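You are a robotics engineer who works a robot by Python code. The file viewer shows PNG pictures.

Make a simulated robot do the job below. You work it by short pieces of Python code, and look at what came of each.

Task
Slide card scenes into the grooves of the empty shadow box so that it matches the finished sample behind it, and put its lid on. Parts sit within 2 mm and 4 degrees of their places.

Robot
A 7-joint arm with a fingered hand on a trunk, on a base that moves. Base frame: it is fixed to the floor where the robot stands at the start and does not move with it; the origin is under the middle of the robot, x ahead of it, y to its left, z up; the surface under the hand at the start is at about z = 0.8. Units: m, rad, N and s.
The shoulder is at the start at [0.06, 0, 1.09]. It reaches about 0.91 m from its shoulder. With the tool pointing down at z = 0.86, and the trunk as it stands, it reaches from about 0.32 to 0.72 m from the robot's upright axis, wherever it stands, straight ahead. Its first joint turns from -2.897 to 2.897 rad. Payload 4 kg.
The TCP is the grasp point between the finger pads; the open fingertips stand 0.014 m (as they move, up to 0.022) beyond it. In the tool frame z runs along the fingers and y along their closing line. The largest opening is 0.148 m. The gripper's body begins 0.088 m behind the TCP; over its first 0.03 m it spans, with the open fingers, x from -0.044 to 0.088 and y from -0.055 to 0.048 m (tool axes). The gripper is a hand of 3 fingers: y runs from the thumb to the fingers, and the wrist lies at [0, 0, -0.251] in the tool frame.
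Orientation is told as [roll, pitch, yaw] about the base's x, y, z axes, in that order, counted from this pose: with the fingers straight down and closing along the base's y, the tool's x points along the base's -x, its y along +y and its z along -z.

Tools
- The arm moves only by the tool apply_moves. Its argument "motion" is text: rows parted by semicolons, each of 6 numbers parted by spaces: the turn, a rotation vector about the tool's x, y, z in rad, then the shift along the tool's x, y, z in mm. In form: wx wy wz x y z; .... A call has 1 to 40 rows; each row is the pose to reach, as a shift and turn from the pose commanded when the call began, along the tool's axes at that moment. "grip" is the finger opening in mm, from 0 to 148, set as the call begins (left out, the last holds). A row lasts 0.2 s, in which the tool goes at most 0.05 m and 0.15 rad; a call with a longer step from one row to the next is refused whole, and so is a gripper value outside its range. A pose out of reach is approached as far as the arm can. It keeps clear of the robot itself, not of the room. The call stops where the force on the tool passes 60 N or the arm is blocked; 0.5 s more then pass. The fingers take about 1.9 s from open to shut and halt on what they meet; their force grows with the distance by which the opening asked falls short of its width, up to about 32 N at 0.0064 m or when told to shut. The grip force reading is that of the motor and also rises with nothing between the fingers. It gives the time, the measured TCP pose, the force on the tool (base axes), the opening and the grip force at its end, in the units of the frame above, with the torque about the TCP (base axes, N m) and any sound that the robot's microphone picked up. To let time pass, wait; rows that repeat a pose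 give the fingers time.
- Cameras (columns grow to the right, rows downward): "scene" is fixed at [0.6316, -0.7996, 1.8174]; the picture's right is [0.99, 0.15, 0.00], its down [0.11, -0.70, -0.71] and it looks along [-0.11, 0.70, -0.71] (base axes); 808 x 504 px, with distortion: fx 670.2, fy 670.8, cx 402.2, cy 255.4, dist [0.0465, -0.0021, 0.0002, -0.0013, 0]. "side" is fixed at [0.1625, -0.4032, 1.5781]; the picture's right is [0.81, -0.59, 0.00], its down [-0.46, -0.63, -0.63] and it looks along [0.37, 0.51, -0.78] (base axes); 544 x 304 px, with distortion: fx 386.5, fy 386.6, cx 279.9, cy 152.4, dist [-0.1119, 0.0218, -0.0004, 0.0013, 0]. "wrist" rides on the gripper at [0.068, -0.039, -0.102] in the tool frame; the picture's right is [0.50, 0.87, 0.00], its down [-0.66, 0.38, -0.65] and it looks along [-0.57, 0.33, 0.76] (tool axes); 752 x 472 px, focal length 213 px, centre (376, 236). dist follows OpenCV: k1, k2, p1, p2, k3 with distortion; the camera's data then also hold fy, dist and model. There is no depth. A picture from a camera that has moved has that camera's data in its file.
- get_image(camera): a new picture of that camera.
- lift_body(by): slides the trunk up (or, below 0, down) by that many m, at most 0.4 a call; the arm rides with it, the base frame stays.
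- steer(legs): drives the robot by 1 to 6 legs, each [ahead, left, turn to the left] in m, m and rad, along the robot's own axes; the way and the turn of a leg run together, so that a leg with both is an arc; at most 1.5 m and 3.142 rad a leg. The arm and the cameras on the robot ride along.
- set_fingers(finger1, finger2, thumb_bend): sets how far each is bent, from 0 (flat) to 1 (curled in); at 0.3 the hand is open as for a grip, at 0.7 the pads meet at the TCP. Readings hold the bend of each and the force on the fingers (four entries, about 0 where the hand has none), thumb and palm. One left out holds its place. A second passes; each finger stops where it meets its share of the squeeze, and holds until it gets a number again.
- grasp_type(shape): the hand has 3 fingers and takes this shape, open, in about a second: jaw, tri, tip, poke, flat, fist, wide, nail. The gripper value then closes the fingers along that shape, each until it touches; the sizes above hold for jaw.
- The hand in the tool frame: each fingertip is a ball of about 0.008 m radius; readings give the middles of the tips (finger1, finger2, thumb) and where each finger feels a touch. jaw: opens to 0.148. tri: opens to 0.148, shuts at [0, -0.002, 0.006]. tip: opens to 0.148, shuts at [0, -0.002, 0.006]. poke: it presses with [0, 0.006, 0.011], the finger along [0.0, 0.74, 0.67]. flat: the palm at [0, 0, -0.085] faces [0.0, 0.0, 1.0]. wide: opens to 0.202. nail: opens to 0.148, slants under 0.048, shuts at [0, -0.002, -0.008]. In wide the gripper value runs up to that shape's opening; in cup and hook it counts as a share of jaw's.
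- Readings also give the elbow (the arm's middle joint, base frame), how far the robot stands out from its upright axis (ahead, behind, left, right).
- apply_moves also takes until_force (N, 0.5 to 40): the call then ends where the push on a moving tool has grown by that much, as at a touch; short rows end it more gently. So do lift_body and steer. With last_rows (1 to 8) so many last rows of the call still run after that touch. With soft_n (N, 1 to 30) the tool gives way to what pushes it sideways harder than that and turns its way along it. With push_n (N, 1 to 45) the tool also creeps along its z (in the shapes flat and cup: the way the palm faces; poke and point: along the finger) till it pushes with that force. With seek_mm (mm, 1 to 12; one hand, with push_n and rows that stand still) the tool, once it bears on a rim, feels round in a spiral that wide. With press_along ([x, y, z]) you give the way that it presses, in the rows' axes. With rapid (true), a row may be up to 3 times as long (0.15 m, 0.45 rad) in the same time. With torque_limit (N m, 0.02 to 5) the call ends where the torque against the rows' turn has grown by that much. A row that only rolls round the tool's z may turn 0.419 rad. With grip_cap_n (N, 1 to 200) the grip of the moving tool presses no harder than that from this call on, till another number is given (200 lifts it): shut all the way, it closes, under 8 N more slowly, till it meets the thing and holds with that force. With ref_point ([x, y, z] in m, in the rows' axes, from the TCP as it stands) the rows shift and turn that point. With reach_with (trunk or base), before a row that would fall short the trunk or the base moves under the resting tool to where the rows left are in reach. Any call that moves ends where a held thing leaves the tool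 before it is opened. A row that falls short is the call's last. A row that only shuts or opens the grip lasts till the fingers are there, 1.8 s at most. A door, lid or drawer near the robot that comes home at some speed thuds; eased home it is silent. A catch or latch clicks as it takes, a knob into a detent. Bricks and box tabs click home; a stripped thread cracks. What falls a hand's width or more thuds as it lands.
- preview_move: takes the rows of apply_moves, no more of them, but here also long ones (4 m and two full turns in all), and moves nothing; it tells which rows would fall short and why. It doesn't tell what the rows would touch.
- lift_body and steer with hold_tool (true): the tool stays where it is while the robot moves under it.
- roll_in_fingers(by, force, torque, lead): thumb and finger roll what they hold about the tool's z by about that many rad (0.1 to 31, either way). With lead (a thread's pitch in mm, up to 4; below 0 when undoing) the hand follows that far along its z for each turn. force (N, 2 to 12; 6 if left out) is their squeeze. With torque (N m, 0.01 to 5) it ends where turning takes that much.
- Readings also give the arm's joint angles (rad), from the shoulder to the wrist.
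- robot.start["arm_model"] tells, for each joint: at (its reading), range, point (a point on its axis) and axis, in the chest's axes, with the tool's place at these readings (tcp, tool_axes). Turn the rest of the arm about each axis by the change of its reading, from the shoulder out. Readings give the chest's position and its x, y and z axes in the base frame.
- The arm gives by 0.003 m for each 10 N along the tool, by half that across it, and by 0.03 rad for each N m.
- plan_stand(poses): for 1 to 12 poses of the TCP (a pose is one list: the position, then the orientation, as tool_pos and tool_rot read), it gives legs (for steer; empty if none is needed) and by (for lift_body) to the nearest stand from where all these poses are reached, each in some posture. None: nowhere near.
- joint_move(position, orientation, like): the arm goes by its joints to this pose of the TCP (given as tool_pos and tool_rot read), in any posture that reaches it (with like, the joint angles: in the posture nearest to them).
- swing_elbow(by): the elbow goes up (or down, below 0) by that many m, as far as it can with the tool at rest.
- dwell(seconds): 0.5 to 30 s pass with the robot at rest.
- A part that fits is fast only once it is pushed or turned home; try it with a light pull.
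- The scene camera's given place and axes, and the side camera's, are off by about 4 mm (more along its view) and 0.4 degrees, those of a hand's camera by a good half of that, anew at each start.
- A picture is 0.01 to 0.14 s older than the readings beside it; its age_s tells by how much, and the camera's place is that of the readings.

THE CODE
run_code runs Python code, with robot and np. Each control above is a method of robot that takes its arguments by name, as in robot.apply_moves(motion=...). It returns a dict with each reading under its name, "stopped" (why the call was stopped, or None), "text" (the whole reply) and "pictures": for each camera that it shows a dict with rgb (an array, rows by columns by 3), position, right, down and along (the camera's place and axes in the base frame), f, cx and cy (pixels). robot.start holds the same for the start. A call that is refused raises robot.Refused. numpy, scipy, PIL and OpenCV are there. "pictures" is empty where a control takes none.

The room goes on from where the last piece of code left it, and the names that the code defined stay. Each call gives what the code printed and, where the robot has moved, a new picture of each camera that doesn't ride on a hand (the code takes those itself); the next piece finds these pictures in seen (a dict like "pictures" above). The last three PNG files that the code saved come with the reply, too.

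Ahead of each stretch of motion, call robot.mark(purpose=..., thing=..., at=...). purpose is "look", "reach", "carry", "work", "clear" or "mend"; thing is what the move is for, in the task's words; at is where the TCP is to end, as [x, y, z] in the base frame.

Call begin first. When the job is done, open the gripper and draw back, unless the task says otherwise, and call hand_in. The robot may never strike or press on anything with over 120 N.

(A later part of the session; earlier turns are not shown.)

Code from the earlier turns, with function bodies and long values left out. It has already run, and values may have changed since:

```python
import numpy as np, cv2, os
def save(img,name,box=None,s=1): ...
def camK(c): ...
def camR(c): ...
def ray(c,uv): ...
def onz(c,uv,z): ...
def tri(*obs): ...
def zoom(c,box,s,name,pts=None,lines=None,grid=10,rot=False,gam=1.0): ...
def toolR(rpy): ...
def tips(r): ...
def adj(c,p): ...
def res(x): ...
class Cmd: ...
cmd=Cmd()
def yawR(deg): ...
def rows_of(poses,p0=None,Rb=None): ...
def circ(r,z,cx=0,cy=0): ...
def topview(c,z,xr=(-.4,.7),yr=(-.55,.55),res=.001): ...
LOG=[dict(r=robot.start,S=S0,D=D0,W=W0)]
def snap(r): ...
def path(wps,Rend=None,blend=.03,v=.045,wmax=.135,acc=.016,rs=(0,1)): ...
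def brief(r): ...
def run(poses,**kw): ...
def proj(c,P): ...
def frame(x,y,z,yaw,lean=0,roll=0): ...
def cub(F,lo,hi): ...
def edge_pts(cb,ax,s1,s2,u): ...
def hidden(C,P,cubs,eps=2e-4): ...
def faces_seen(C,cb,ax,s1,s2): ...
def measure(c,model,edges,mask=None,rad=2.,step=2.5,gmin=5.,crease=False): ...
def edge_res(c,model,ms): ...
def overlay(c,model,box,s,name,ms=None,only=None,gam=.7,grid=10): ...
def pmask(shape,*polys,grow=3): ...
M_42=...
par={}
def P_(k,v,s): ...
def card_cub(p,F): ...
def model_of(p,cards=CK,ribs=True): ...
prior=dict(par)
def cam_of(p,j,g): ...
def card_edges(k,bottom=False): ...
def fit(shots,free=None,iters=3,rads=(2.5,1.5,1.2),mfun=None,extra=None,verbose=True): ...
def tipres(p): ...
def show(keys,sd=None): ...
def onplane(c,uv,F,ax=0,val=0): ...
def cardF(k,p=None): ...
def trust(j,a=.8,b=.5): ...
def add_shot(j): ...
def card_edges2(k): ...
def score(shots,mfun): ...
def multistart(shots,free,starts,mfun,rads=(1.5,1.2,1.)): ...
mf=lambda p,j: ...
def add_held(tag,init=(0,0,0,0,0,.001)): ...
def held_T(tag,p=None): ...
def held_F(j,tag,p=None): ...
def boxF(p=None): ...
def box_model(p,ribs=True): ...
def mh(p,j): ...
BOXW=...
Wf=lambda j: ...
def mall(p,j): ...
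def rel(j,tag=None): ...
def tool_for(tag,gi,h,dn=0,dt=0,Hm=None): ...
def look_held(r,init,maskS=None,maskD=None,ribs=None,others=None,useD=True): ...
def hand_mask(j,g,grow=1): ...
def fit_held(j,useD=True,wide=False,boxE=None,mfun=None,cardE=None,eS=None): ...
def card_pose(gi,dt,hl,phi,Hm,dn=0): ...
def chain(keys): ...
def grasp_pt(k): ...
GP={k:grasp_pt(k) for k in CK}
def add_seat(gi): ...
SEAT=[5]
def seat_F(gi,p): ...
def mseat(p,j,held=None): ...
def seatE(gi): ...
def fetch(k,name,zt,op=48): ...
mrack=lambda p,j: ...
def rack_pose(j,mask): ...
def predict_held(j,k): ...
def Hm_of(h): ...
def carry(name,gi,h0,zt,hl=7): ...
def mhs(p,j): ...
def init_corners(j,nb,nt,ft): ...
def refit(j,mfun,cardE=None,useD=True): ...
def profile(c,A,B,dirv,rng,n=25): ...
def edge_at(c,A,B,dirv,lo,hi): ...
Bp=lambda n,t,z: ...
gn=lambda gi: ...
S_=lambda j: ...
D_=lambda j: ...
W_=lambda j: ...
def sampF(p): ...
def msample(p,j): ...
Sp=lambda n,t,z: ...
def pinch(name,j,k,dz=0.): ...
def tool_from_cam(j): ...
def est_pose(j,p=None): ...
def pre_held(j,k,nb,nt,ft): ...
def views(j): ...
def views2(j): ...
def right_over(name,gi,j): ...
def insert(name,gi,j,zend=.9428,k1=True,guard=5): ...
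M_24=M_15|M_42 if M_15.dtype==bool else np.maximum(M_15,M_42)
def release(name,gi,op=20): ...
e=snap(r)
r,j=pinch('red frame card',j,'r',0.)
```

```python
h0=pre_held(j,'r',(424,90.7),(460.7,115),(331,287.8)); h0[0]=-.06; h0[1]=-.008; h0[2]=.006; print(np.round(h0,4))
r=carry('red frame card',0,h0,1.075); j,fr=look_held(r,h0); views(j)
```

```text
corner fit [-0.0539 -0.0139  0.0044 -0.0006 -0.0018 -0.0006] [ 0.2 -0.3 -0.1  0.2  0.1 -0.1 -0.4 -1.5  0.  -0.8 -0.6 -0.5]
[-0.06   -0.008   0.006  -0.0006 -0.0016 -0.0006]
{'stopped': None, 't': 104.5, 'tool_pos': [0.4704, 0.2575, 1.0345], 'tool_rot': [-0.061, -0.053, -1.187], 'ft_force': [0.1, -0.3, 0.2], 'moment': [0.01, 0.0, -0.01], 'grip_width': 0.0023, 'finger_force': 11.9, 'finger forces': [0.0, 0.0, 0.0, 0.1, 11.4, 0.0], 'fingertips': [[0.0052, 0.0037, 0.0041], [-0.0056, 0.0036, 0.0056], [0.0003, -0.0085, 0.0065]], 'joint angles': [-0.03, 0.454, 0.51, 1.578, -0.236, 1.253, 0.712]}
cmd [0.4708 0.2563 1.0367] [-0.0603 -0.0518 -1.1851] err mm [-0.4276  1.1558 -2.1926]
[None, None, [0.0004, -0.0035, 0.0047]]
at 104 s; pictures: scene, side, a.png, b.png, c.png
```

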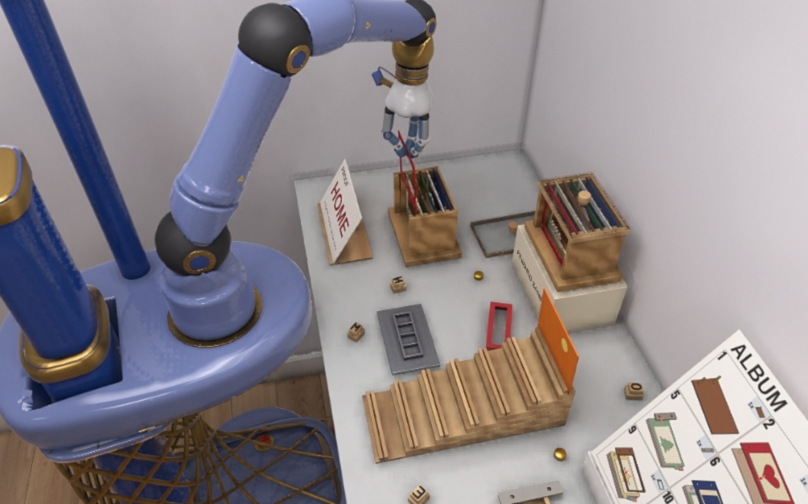

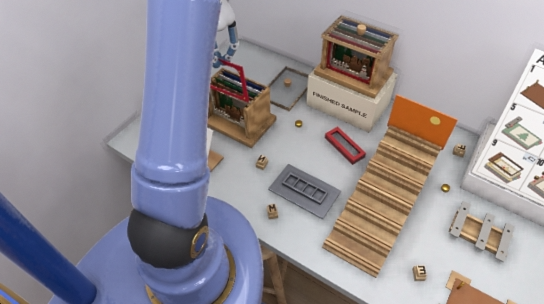

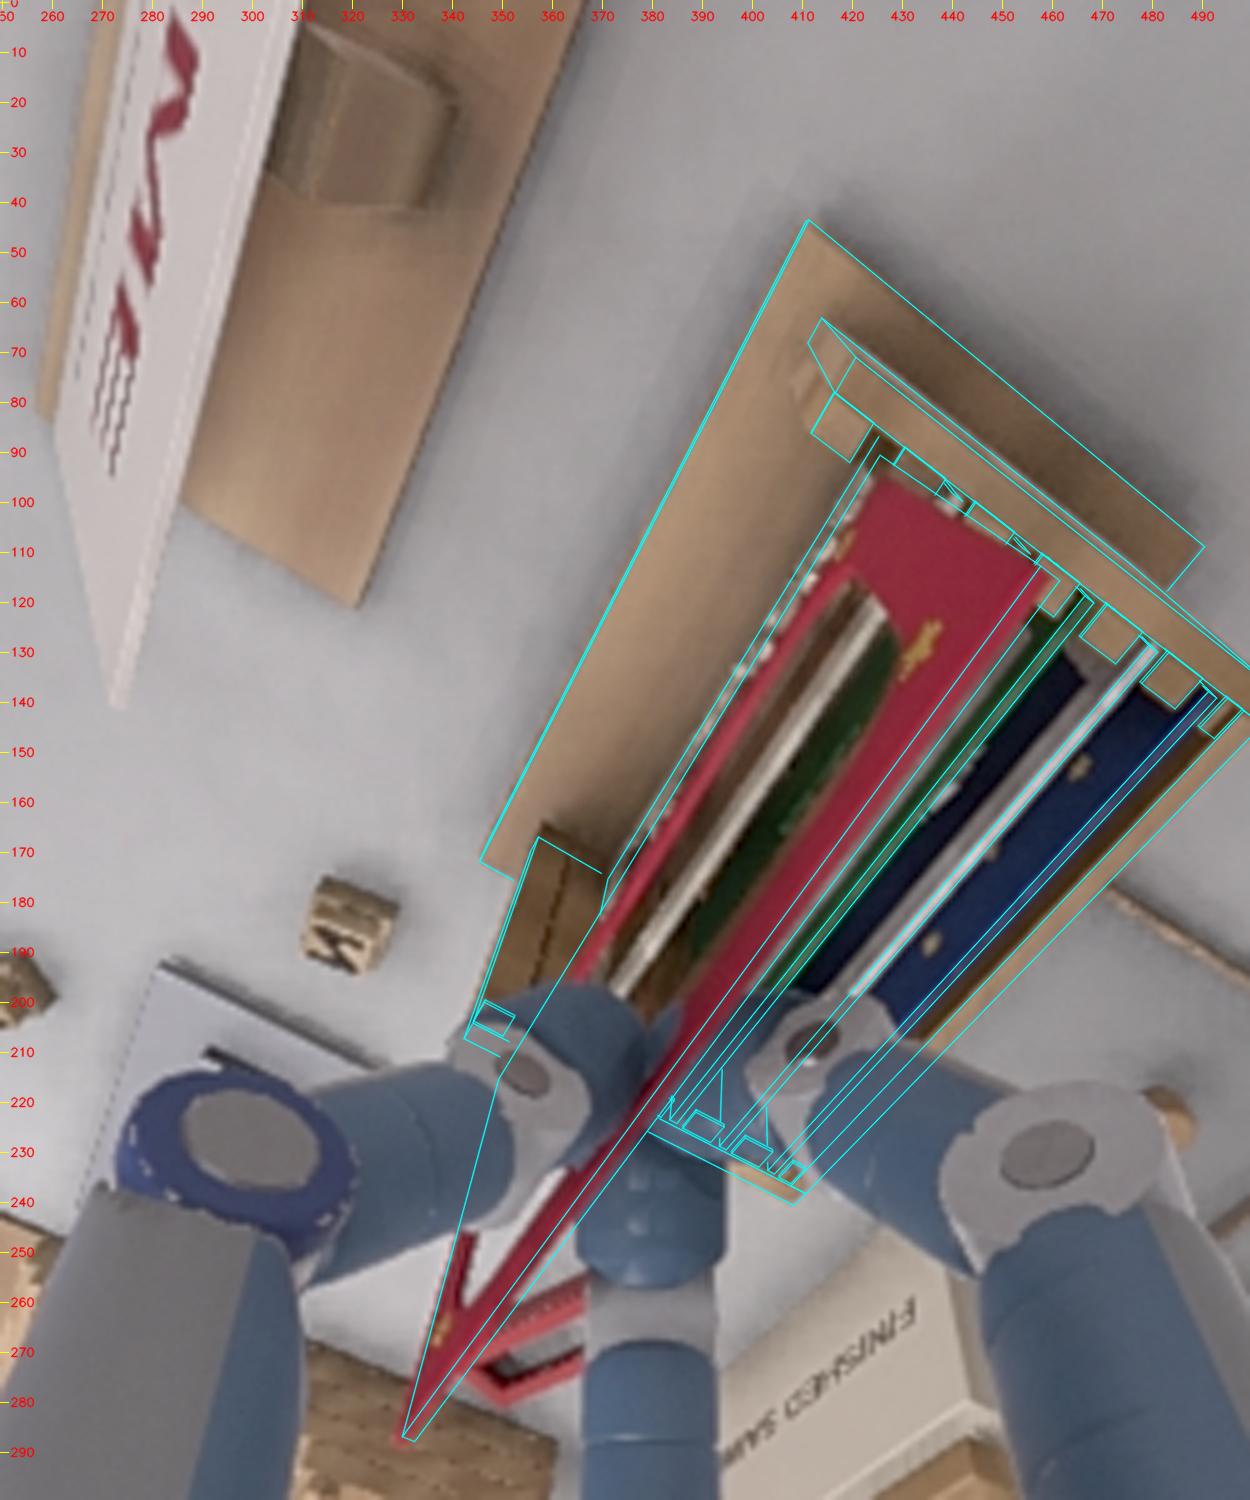

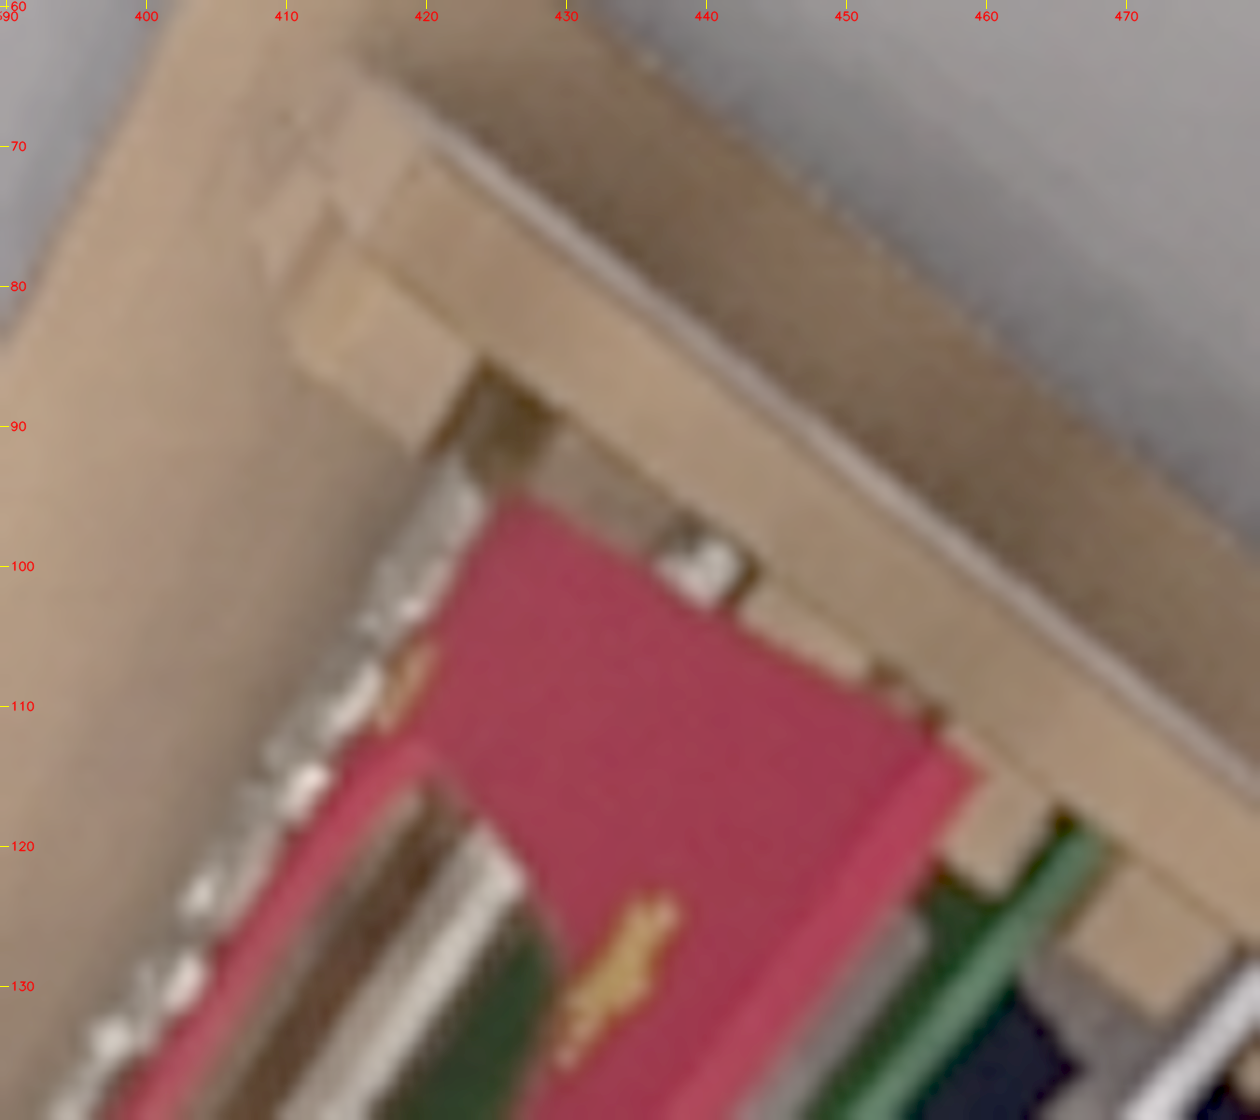

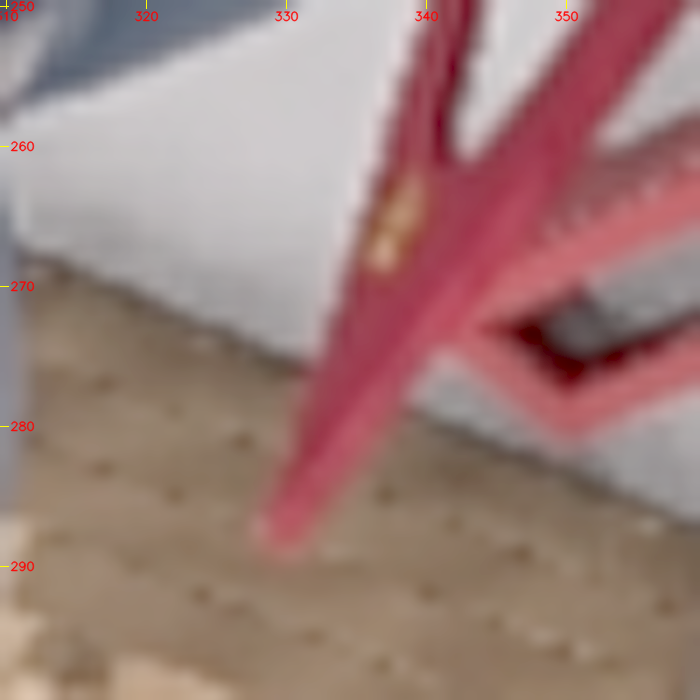

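```python
init_corners(j,(425.7,94.2),(459.8,114.8),(329.3,288.7)); refit(j,mhs); views2(j)
```

```text
corner fit [-0.0831 -0.0237  0.0094 -0.0007 -0.0025 -0.0011] [ 0.2 -0.3 -0.1  0.2  0.2 -0.  -0.6 -1.6  0.3 -0.  -0.9 -0.3]
40 W 378 median px 0.09
40 S 54 median px 0.20
40 D 41 median px 0.16
H40_0 -0.0802±0.0013; H40_1 -0.0253±0.0024; H40_2 0.0124±0.0012; H40_3 -0.0006±0.0001; H40_4 -0.0022±0.0001; H40_5 -0.0003±0.0003; W40_0 -0.0000±0.0010; W40_1 0.0013±0.0009; W40_2 -0.0000±0.0009; W40_3 0.0000±0.0001; W40_4 0.0004±0.0001; W40_5 0.0009±0.0002
in box frame, mm: lower left [-35.53  66.59   5.02] lower right [-36.69 -72.96  16.12] top mid [-37.96   4.95 112.72] yaw,lean,roll [-0.0069 -0.0186 -0.0794] grooves [-37.7 -22.8  -7.8   7.1  22.1  37. ]
est-cmd mm [ 0.1139  0.724  -0.5347] rot [-0.0026  0.0011 -0.0023]
at 104 s; pictures: a.png, b.png, c.png
```

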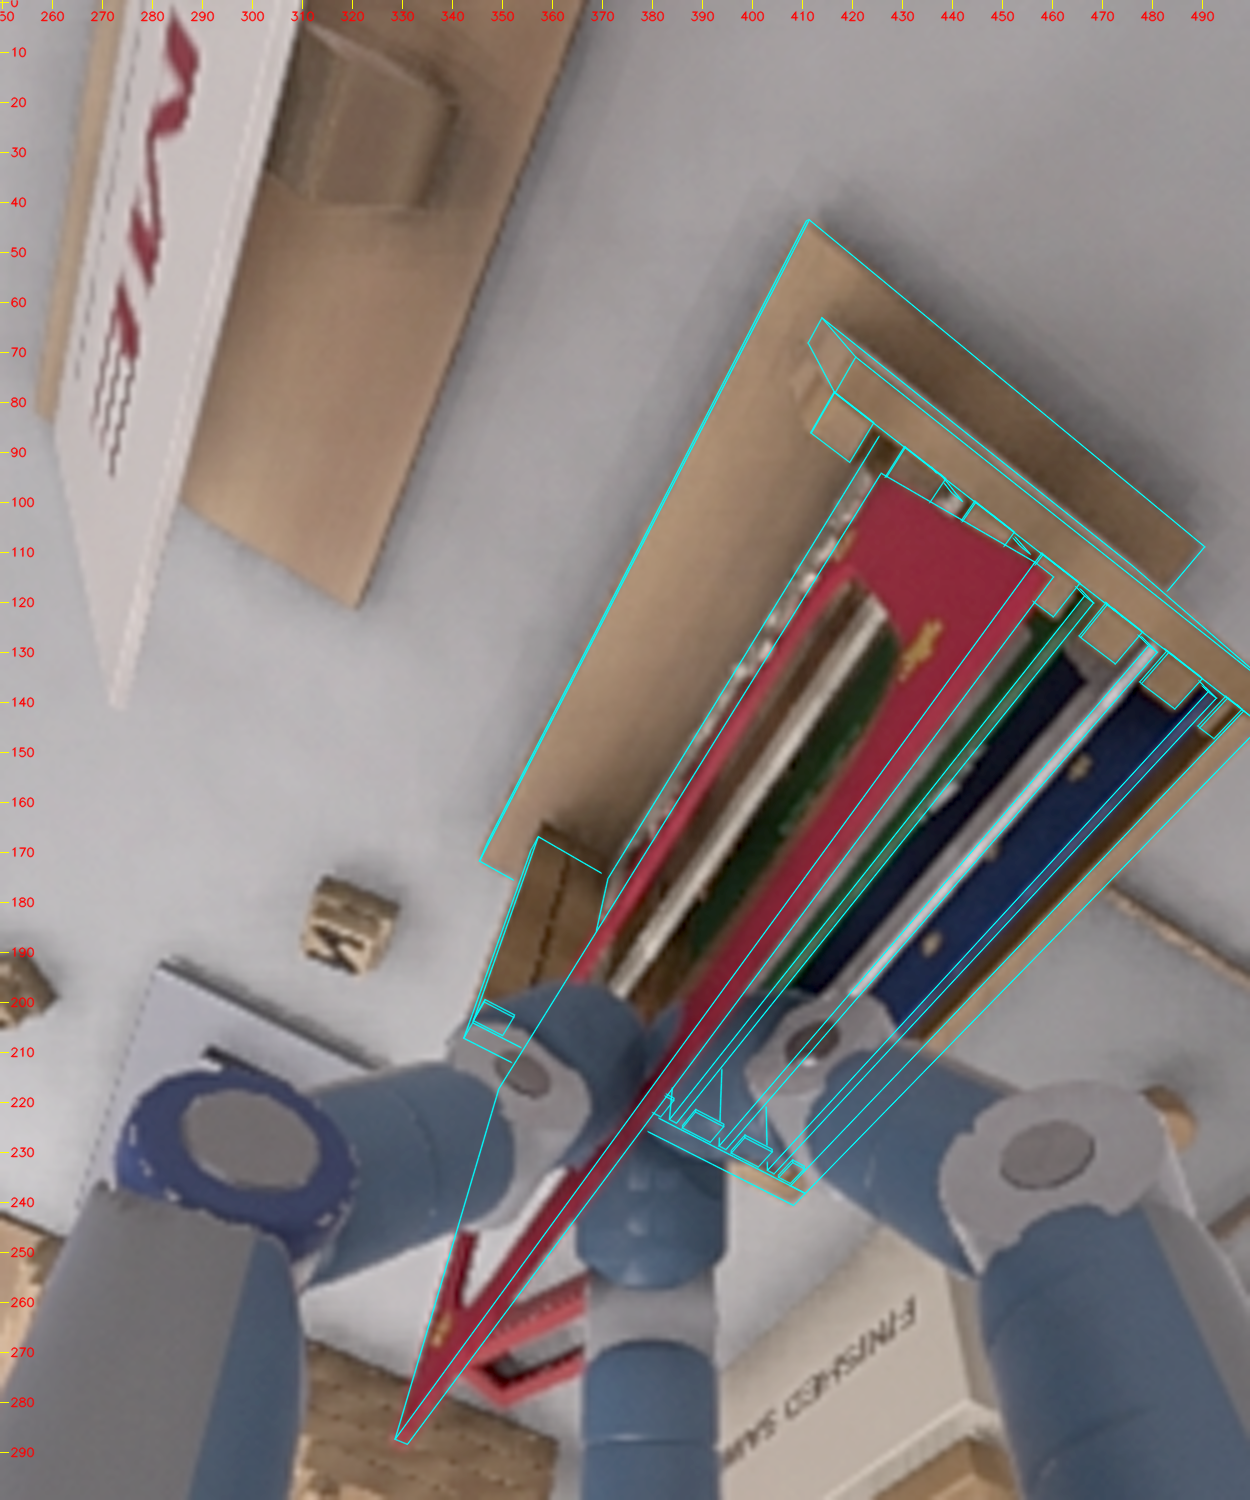

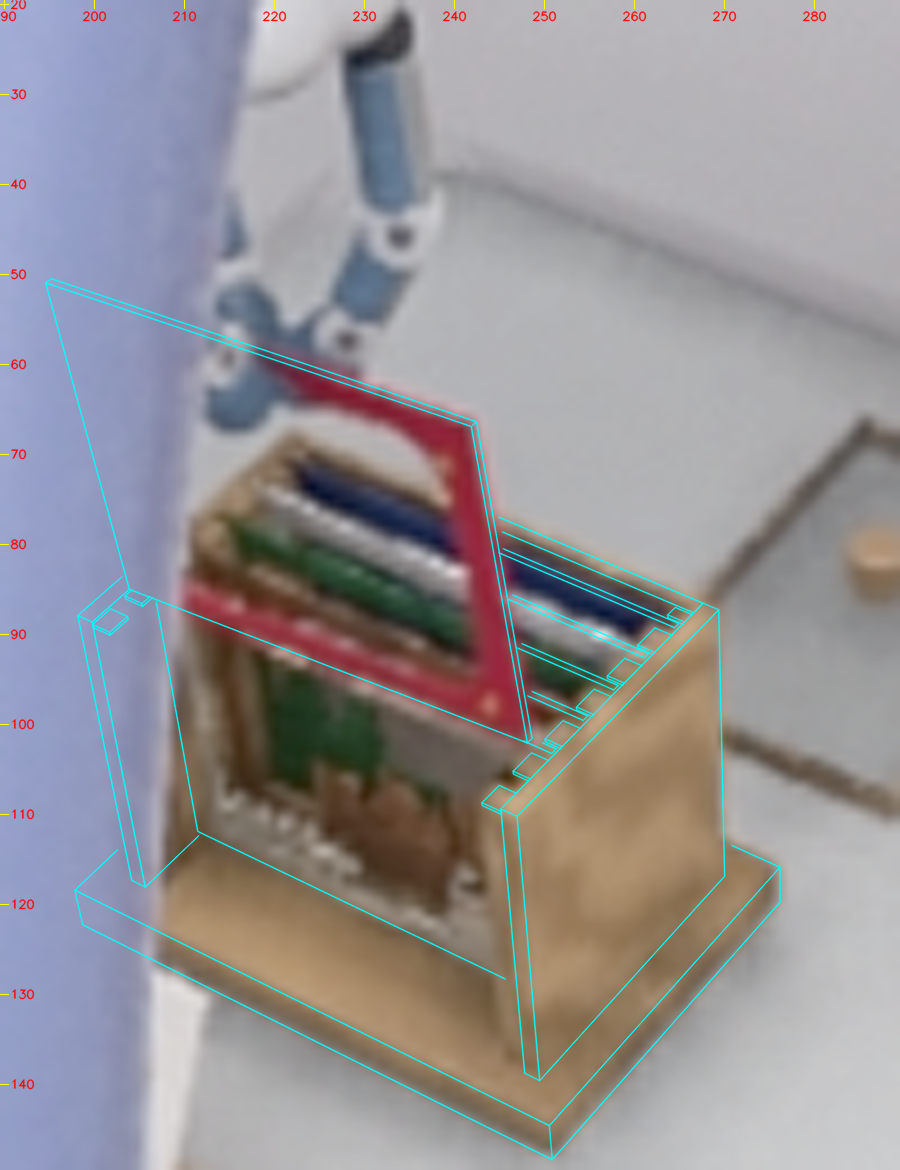

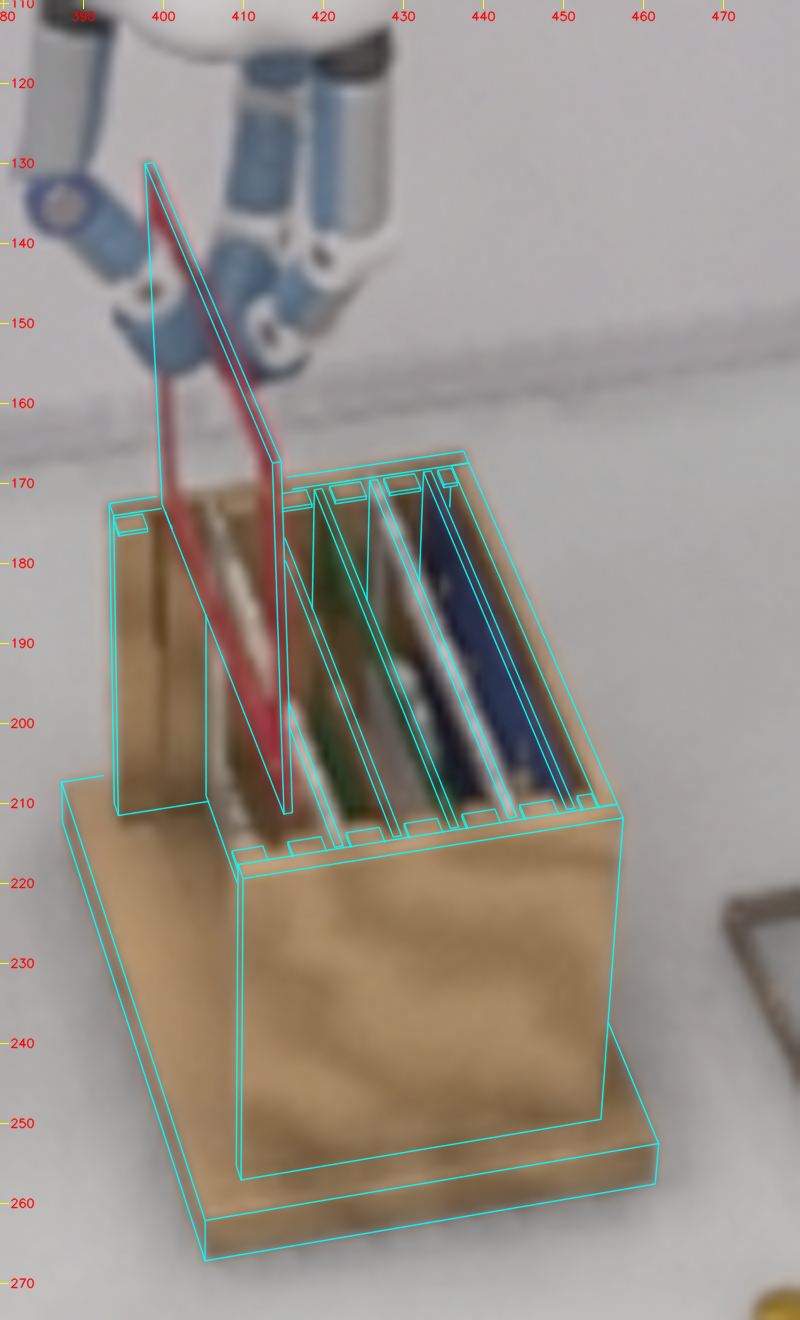

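```python
r=insert('red frame card',0,j,zend=.9428,k1=True,guard=5)
e=snap(r); j=len(LOG)-1; add_shot(j)
zoom(e['W'],(220,0,520,300),4.5,'a.png',gam=.8)
zoom(e['S'],(370,130,480,270),8,'b.png',gam=.7)
```

```text
{'stopped': None, 't': 110.3, 'tool_pos': [0.4736, 0.2533, 0.9424], 'tool_rot': [-0.085, 0.028, -1.177], 'ft_force': [0.1, 1.3, 0.3], 'moment': [0.02, -0.01, -0.01], 'grip_width': 0.0024, 'finger_force': 12.3, 'finger forces': [0.0, 0.0, 0.1, 0.0, 11.4, 0.0], 'fingertips': [[0.0051, 0.0045, 0.004], [-0.0056, 0.0036, 0.0056], [0.0003, -0.0085, 0.0065]], 'joint angles': [0.01, 0.553, 0.483, 1.737, -0.218, 0.976, 0.654]}
cmd [0.4726 0.2534 0.9428] [-0.08    0.0257 -1.1795] err mm [ 0.9914 -0.1256 -0.4   ]
at 110 s; pictures: scene, side, a.png, b.png
```

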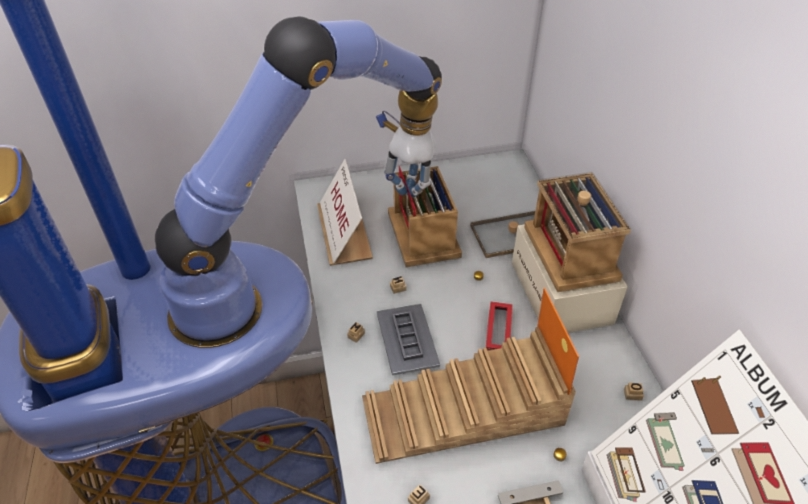

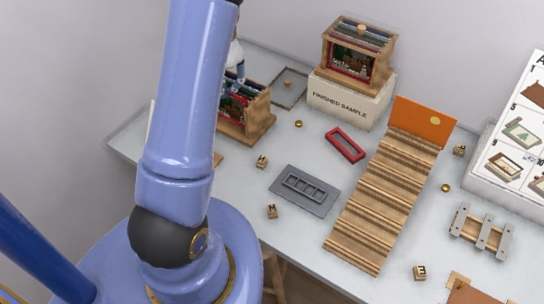

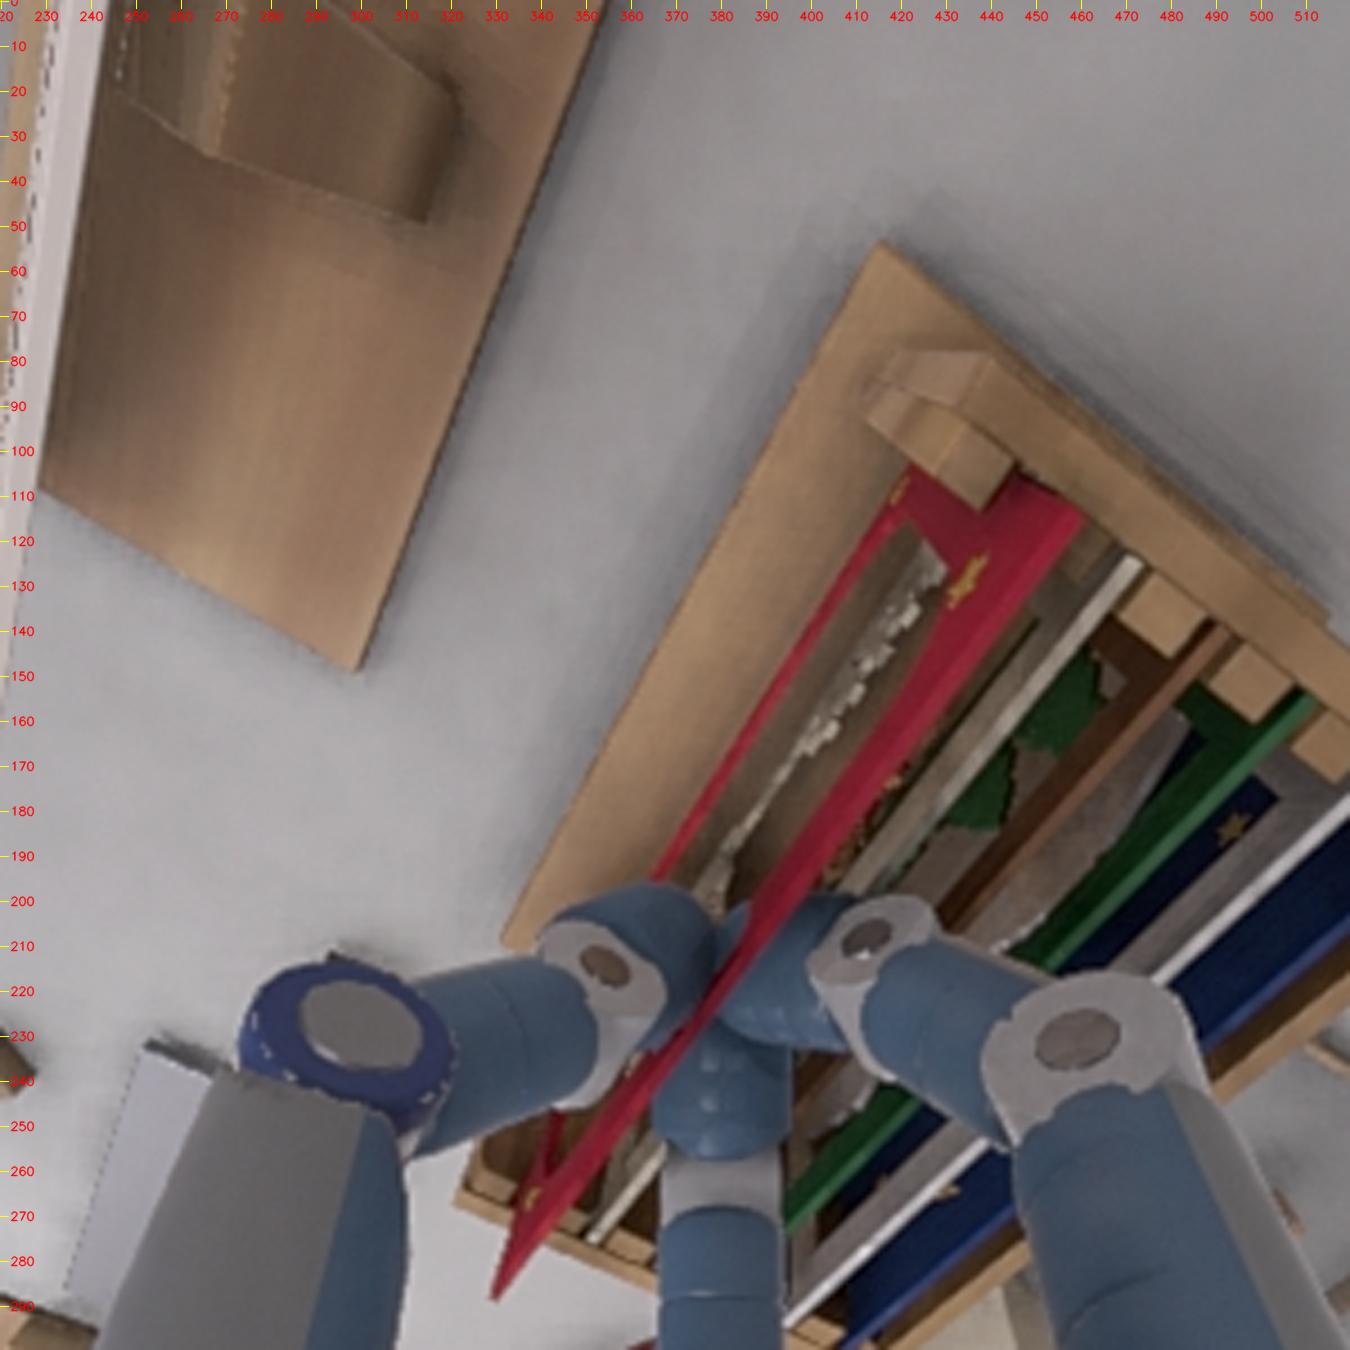

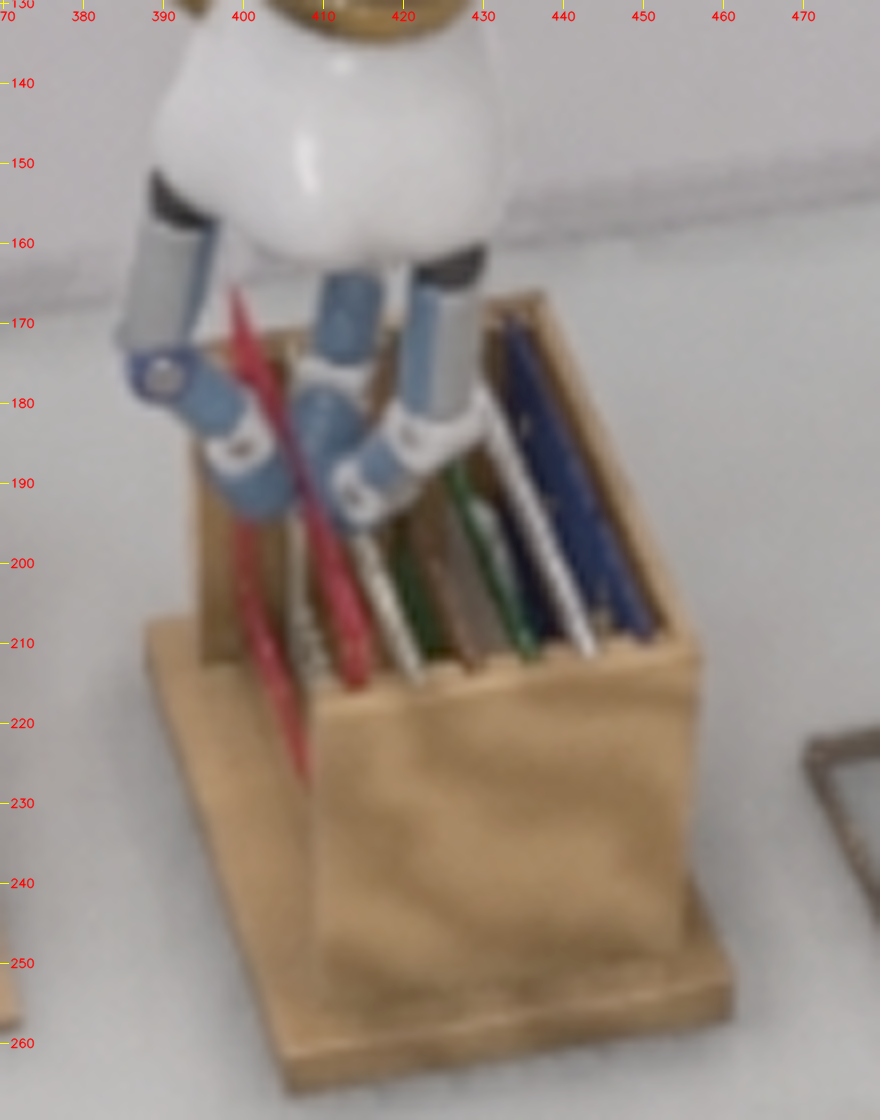

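```python
robot.mark(purpose='clear',thing='red frame card',at=[float(v) for v in cmd.p])
r=run([(cmd.p,cmd.R)],grip=20); brief(r)
```

```text
{'stopped': None, 't': 111.5, 'tool_pos': [0.4736, 0.2533, 0.9422], 'tool_rot': [-0.085, 0.028, -1.177], 'ft_force': [-1.2, 0.1, 0.3], 'moment': [0.02, 0.01, 0.02], 'grip_width': 0.0197, 'finger_force': 0.1, 'finger forces': [0.0, 0.1, 0.0, 0.1, 0.0, 0.0], 'fingertips': [[0.015, 0.0084, 0.0055], [-0.0143, 0.0085, 0.0055], [0.0002, -0.018, 0.0058]], 'joint angles': [0.01, 0.555, 0.482, 1.735, -0.218, 0.976, 0.656]}
cmd [0.4726 0.2534 0.9428] [-0.08    0.0257 -1.1795] err mm [ 0.9914 -0.1256 -0.6   ]
at 112 s; pictures: scene, side
```

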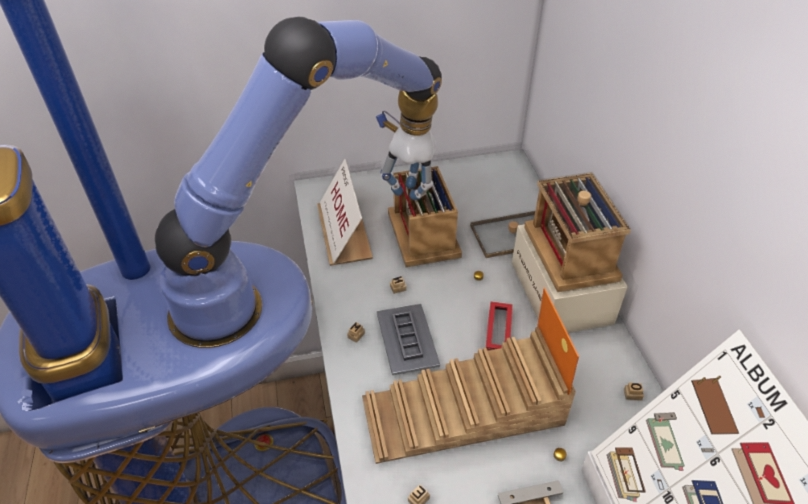

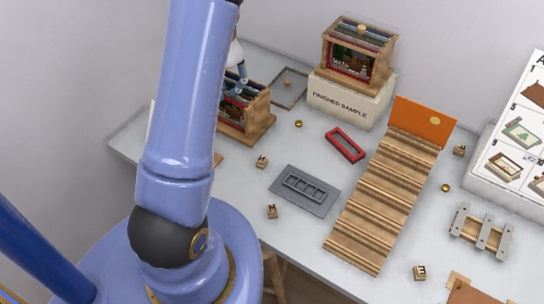

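```python
e=snap(r); j=len(LOG)-1; add_shot(j); ks=add_seat(0); SEAT.append(0); par[ks[2]]=prior[ks[2]]=-.0003
MS,sd,s=multistart([(j,'W',BOXW,M_24)],Wf(j),[{Wf(j)[4]:a,Wf(j)[3]:b,Wf(j)[5]:c_} for a in(-.001,0,.001) for b in(-.001,0,.001) for c_ in(0,.001)],mseat,rads=(2.5,1.5,1.)); show(Wf(j))
overlay(cam_of(par,j,'W'),mseat(par,j),(260,20,620,340),4,'a.png',grid=20)
zoom(e['S'],(370,130,480,270),8,'b.png',gam=.7)
zoom(e['W'],(305,235,395,300),14,'c.png',gam=.7)
```

```text
W42_0 0.0000; W42_1 0.0022; W42_2 0.0001; W42_3 0.0001; W42_4 -0.0011; W42_5 0.0009
at 112 s; pictures: a.png, b.png, c.png
```

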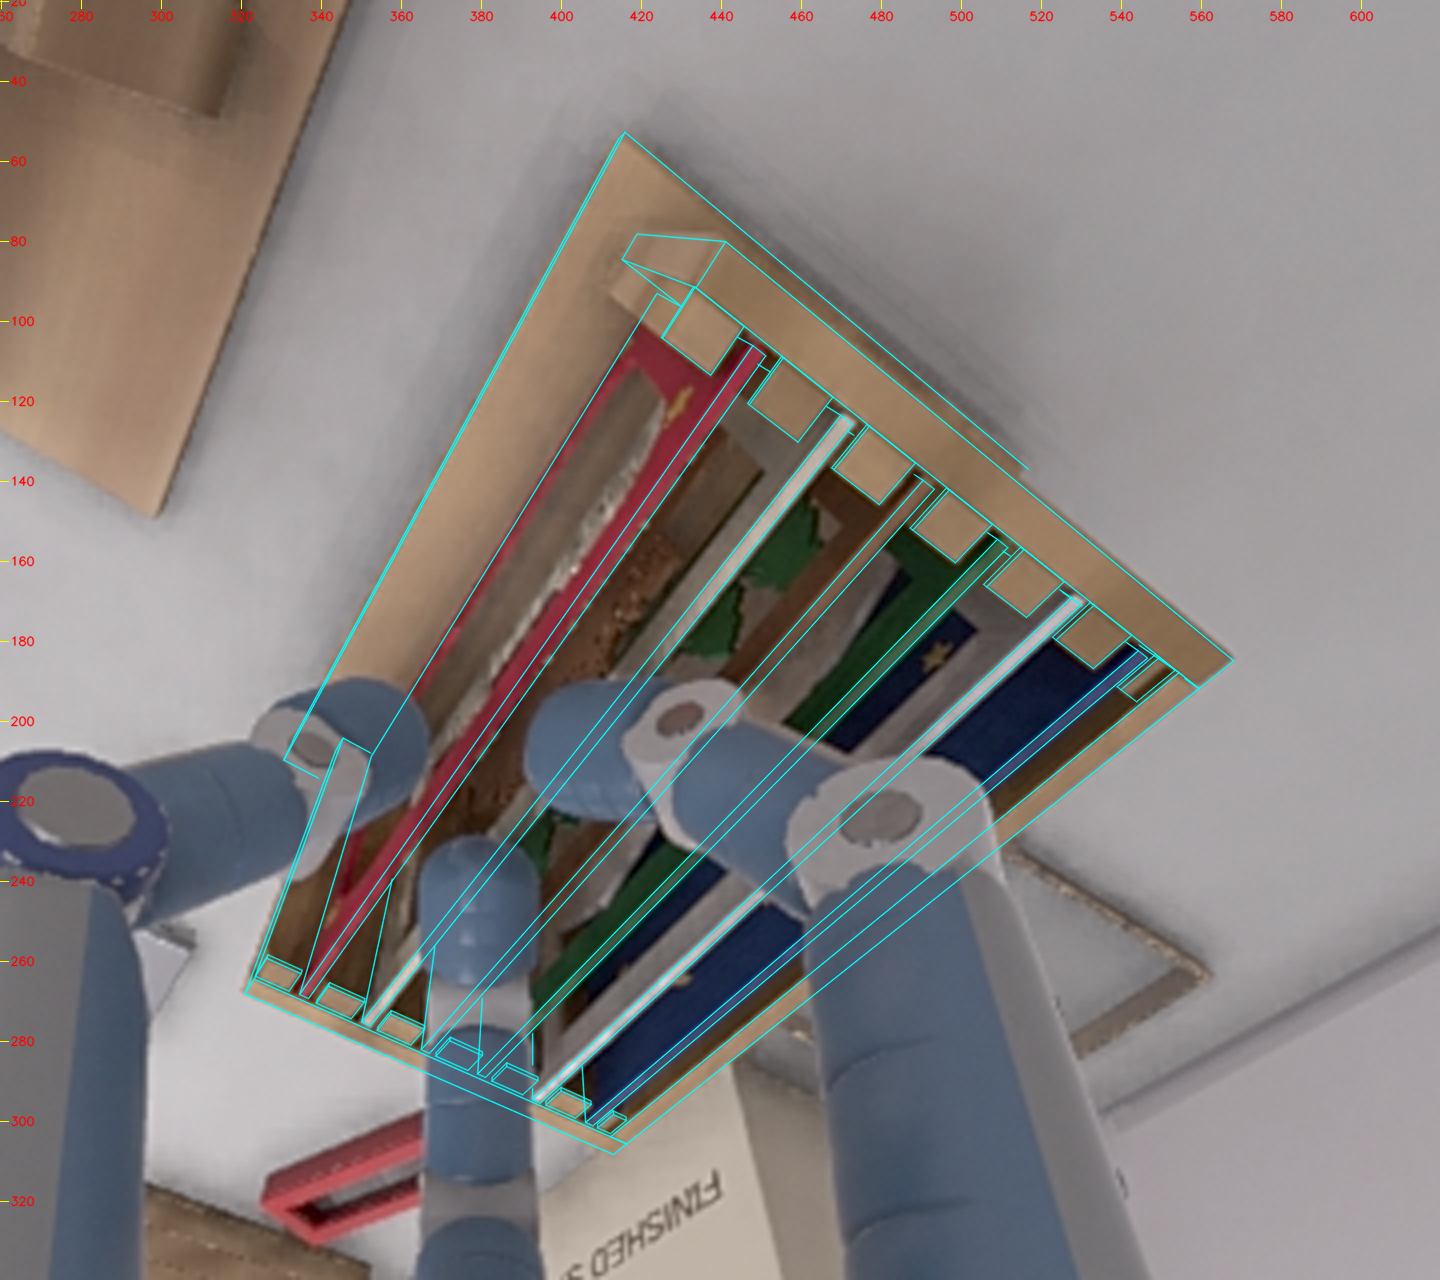

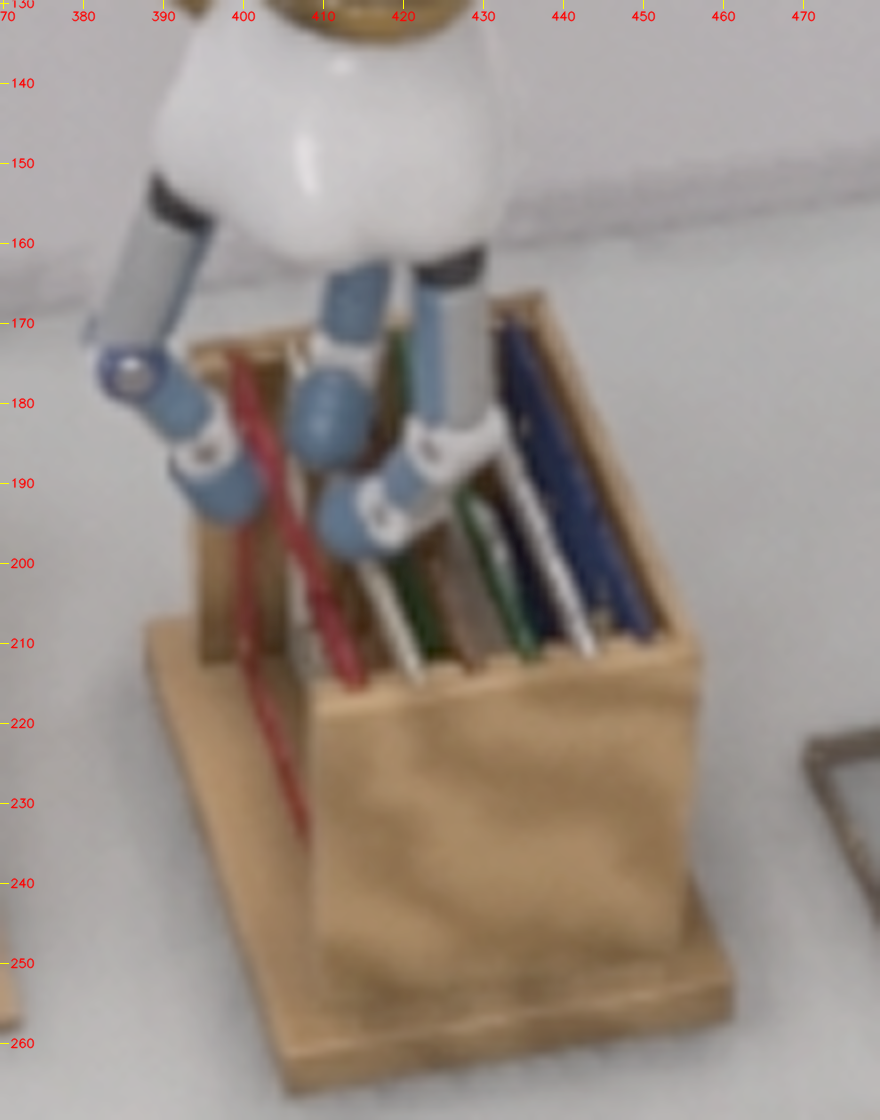

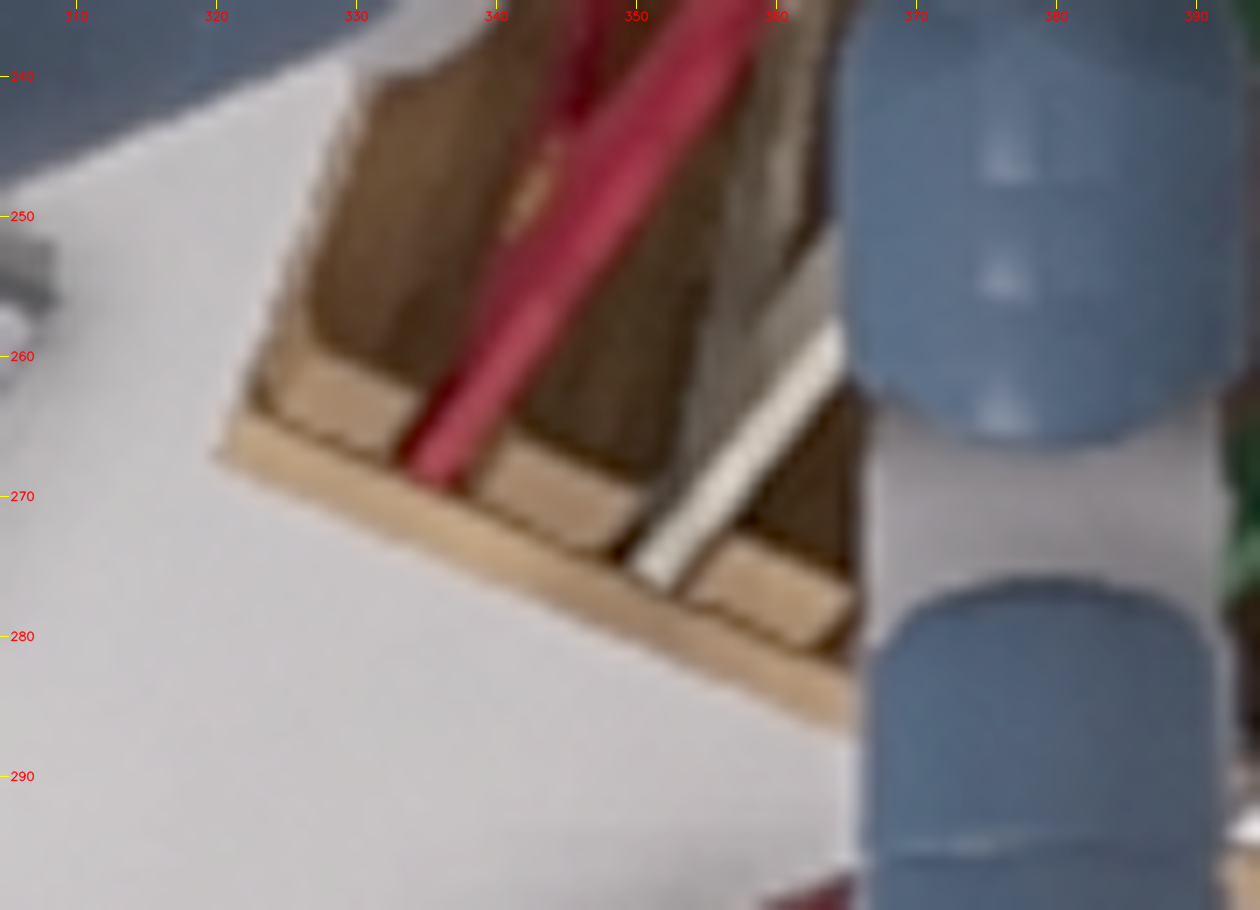

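```python
Lk=np.array([[.697,.293,.832]])
for i,e_ in enumerate(LOG):
    try:
        c=cam_of(par,i,'W'); print(i,proj(c,Lk).round(0),np.linalg.norm(np.array(c['position'])-Lk[0]).round(3))
    except Exception as ex: print(i,ex)
zoom(LOG[42]['S'],(455,160,645,300),7,'a.png',gam=.8)
zoom(LOG[42]['D'],(255,5,410,130),9,'b.png',gam=.8)
```

```text
0 [[405. 269.]] 0.566
1 [[336. 242.]] 0.5
2 [[1055. -556.]] 0.478
3 [[1423. -868.]] 0.453
4 [[1430. -872.]] 0.453
5 [[439. 203.]] 0.375
6 [[445. 210.]] 0.373
7 [[444. 210.]] 0.373
8 [[448. 219.]] 0.353
9 [[460. 248.]] 0.304
10 [[460. 247.]] 0.305
11 [[1611. -552.]] 0.48
12 [[1629. -560.]] 0.48
13 [[1635. -563.]] 0.48
14 [[454. 208.]] 0.383
15 [[463. 252.]] 0.314
16 [[464. 251.]] 0.315
17 [[464. 251.]] 0.315
18 [[2016. -280.]] 0.558
19 [[1977. -273.]] 0.557
20 [[461. 211.]] 0.396
21 [[468. 244.]] 0.347
22 [[475. 258.]] 0.325
23 [[1531. -692.]] 0.462
24 [[1551. -700.]] 0.462
25 [[465. 218.]] 0.402
26 [[475. 227.]] 0.397
27 [[488. 270.]] 0.334
28 [[488. 270.]] 0.335
29 [[489. 270.]] 0.334
30 [[487. 268.]] 0.336
31 [[1832. -355.]] 0.528
32 [[1842. -362.]] 0.527
33 [[470. 222.]] 0.413
34 [[481. 227.]] 0.406
35 [[498. 270.]] 0.344
36 [[498. 269.]] 0.345
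37 [[498. 269.]] 0.346
38 [[1760. -461.]] 0.503
39 [[1776. -476.]] 0.504
40 [[482. 227.]] 0.418
41 [[499. 276.]] 0.355
42 [[500. 276.]] 0.355
at 112 s; pictures: a.png, b.png
```

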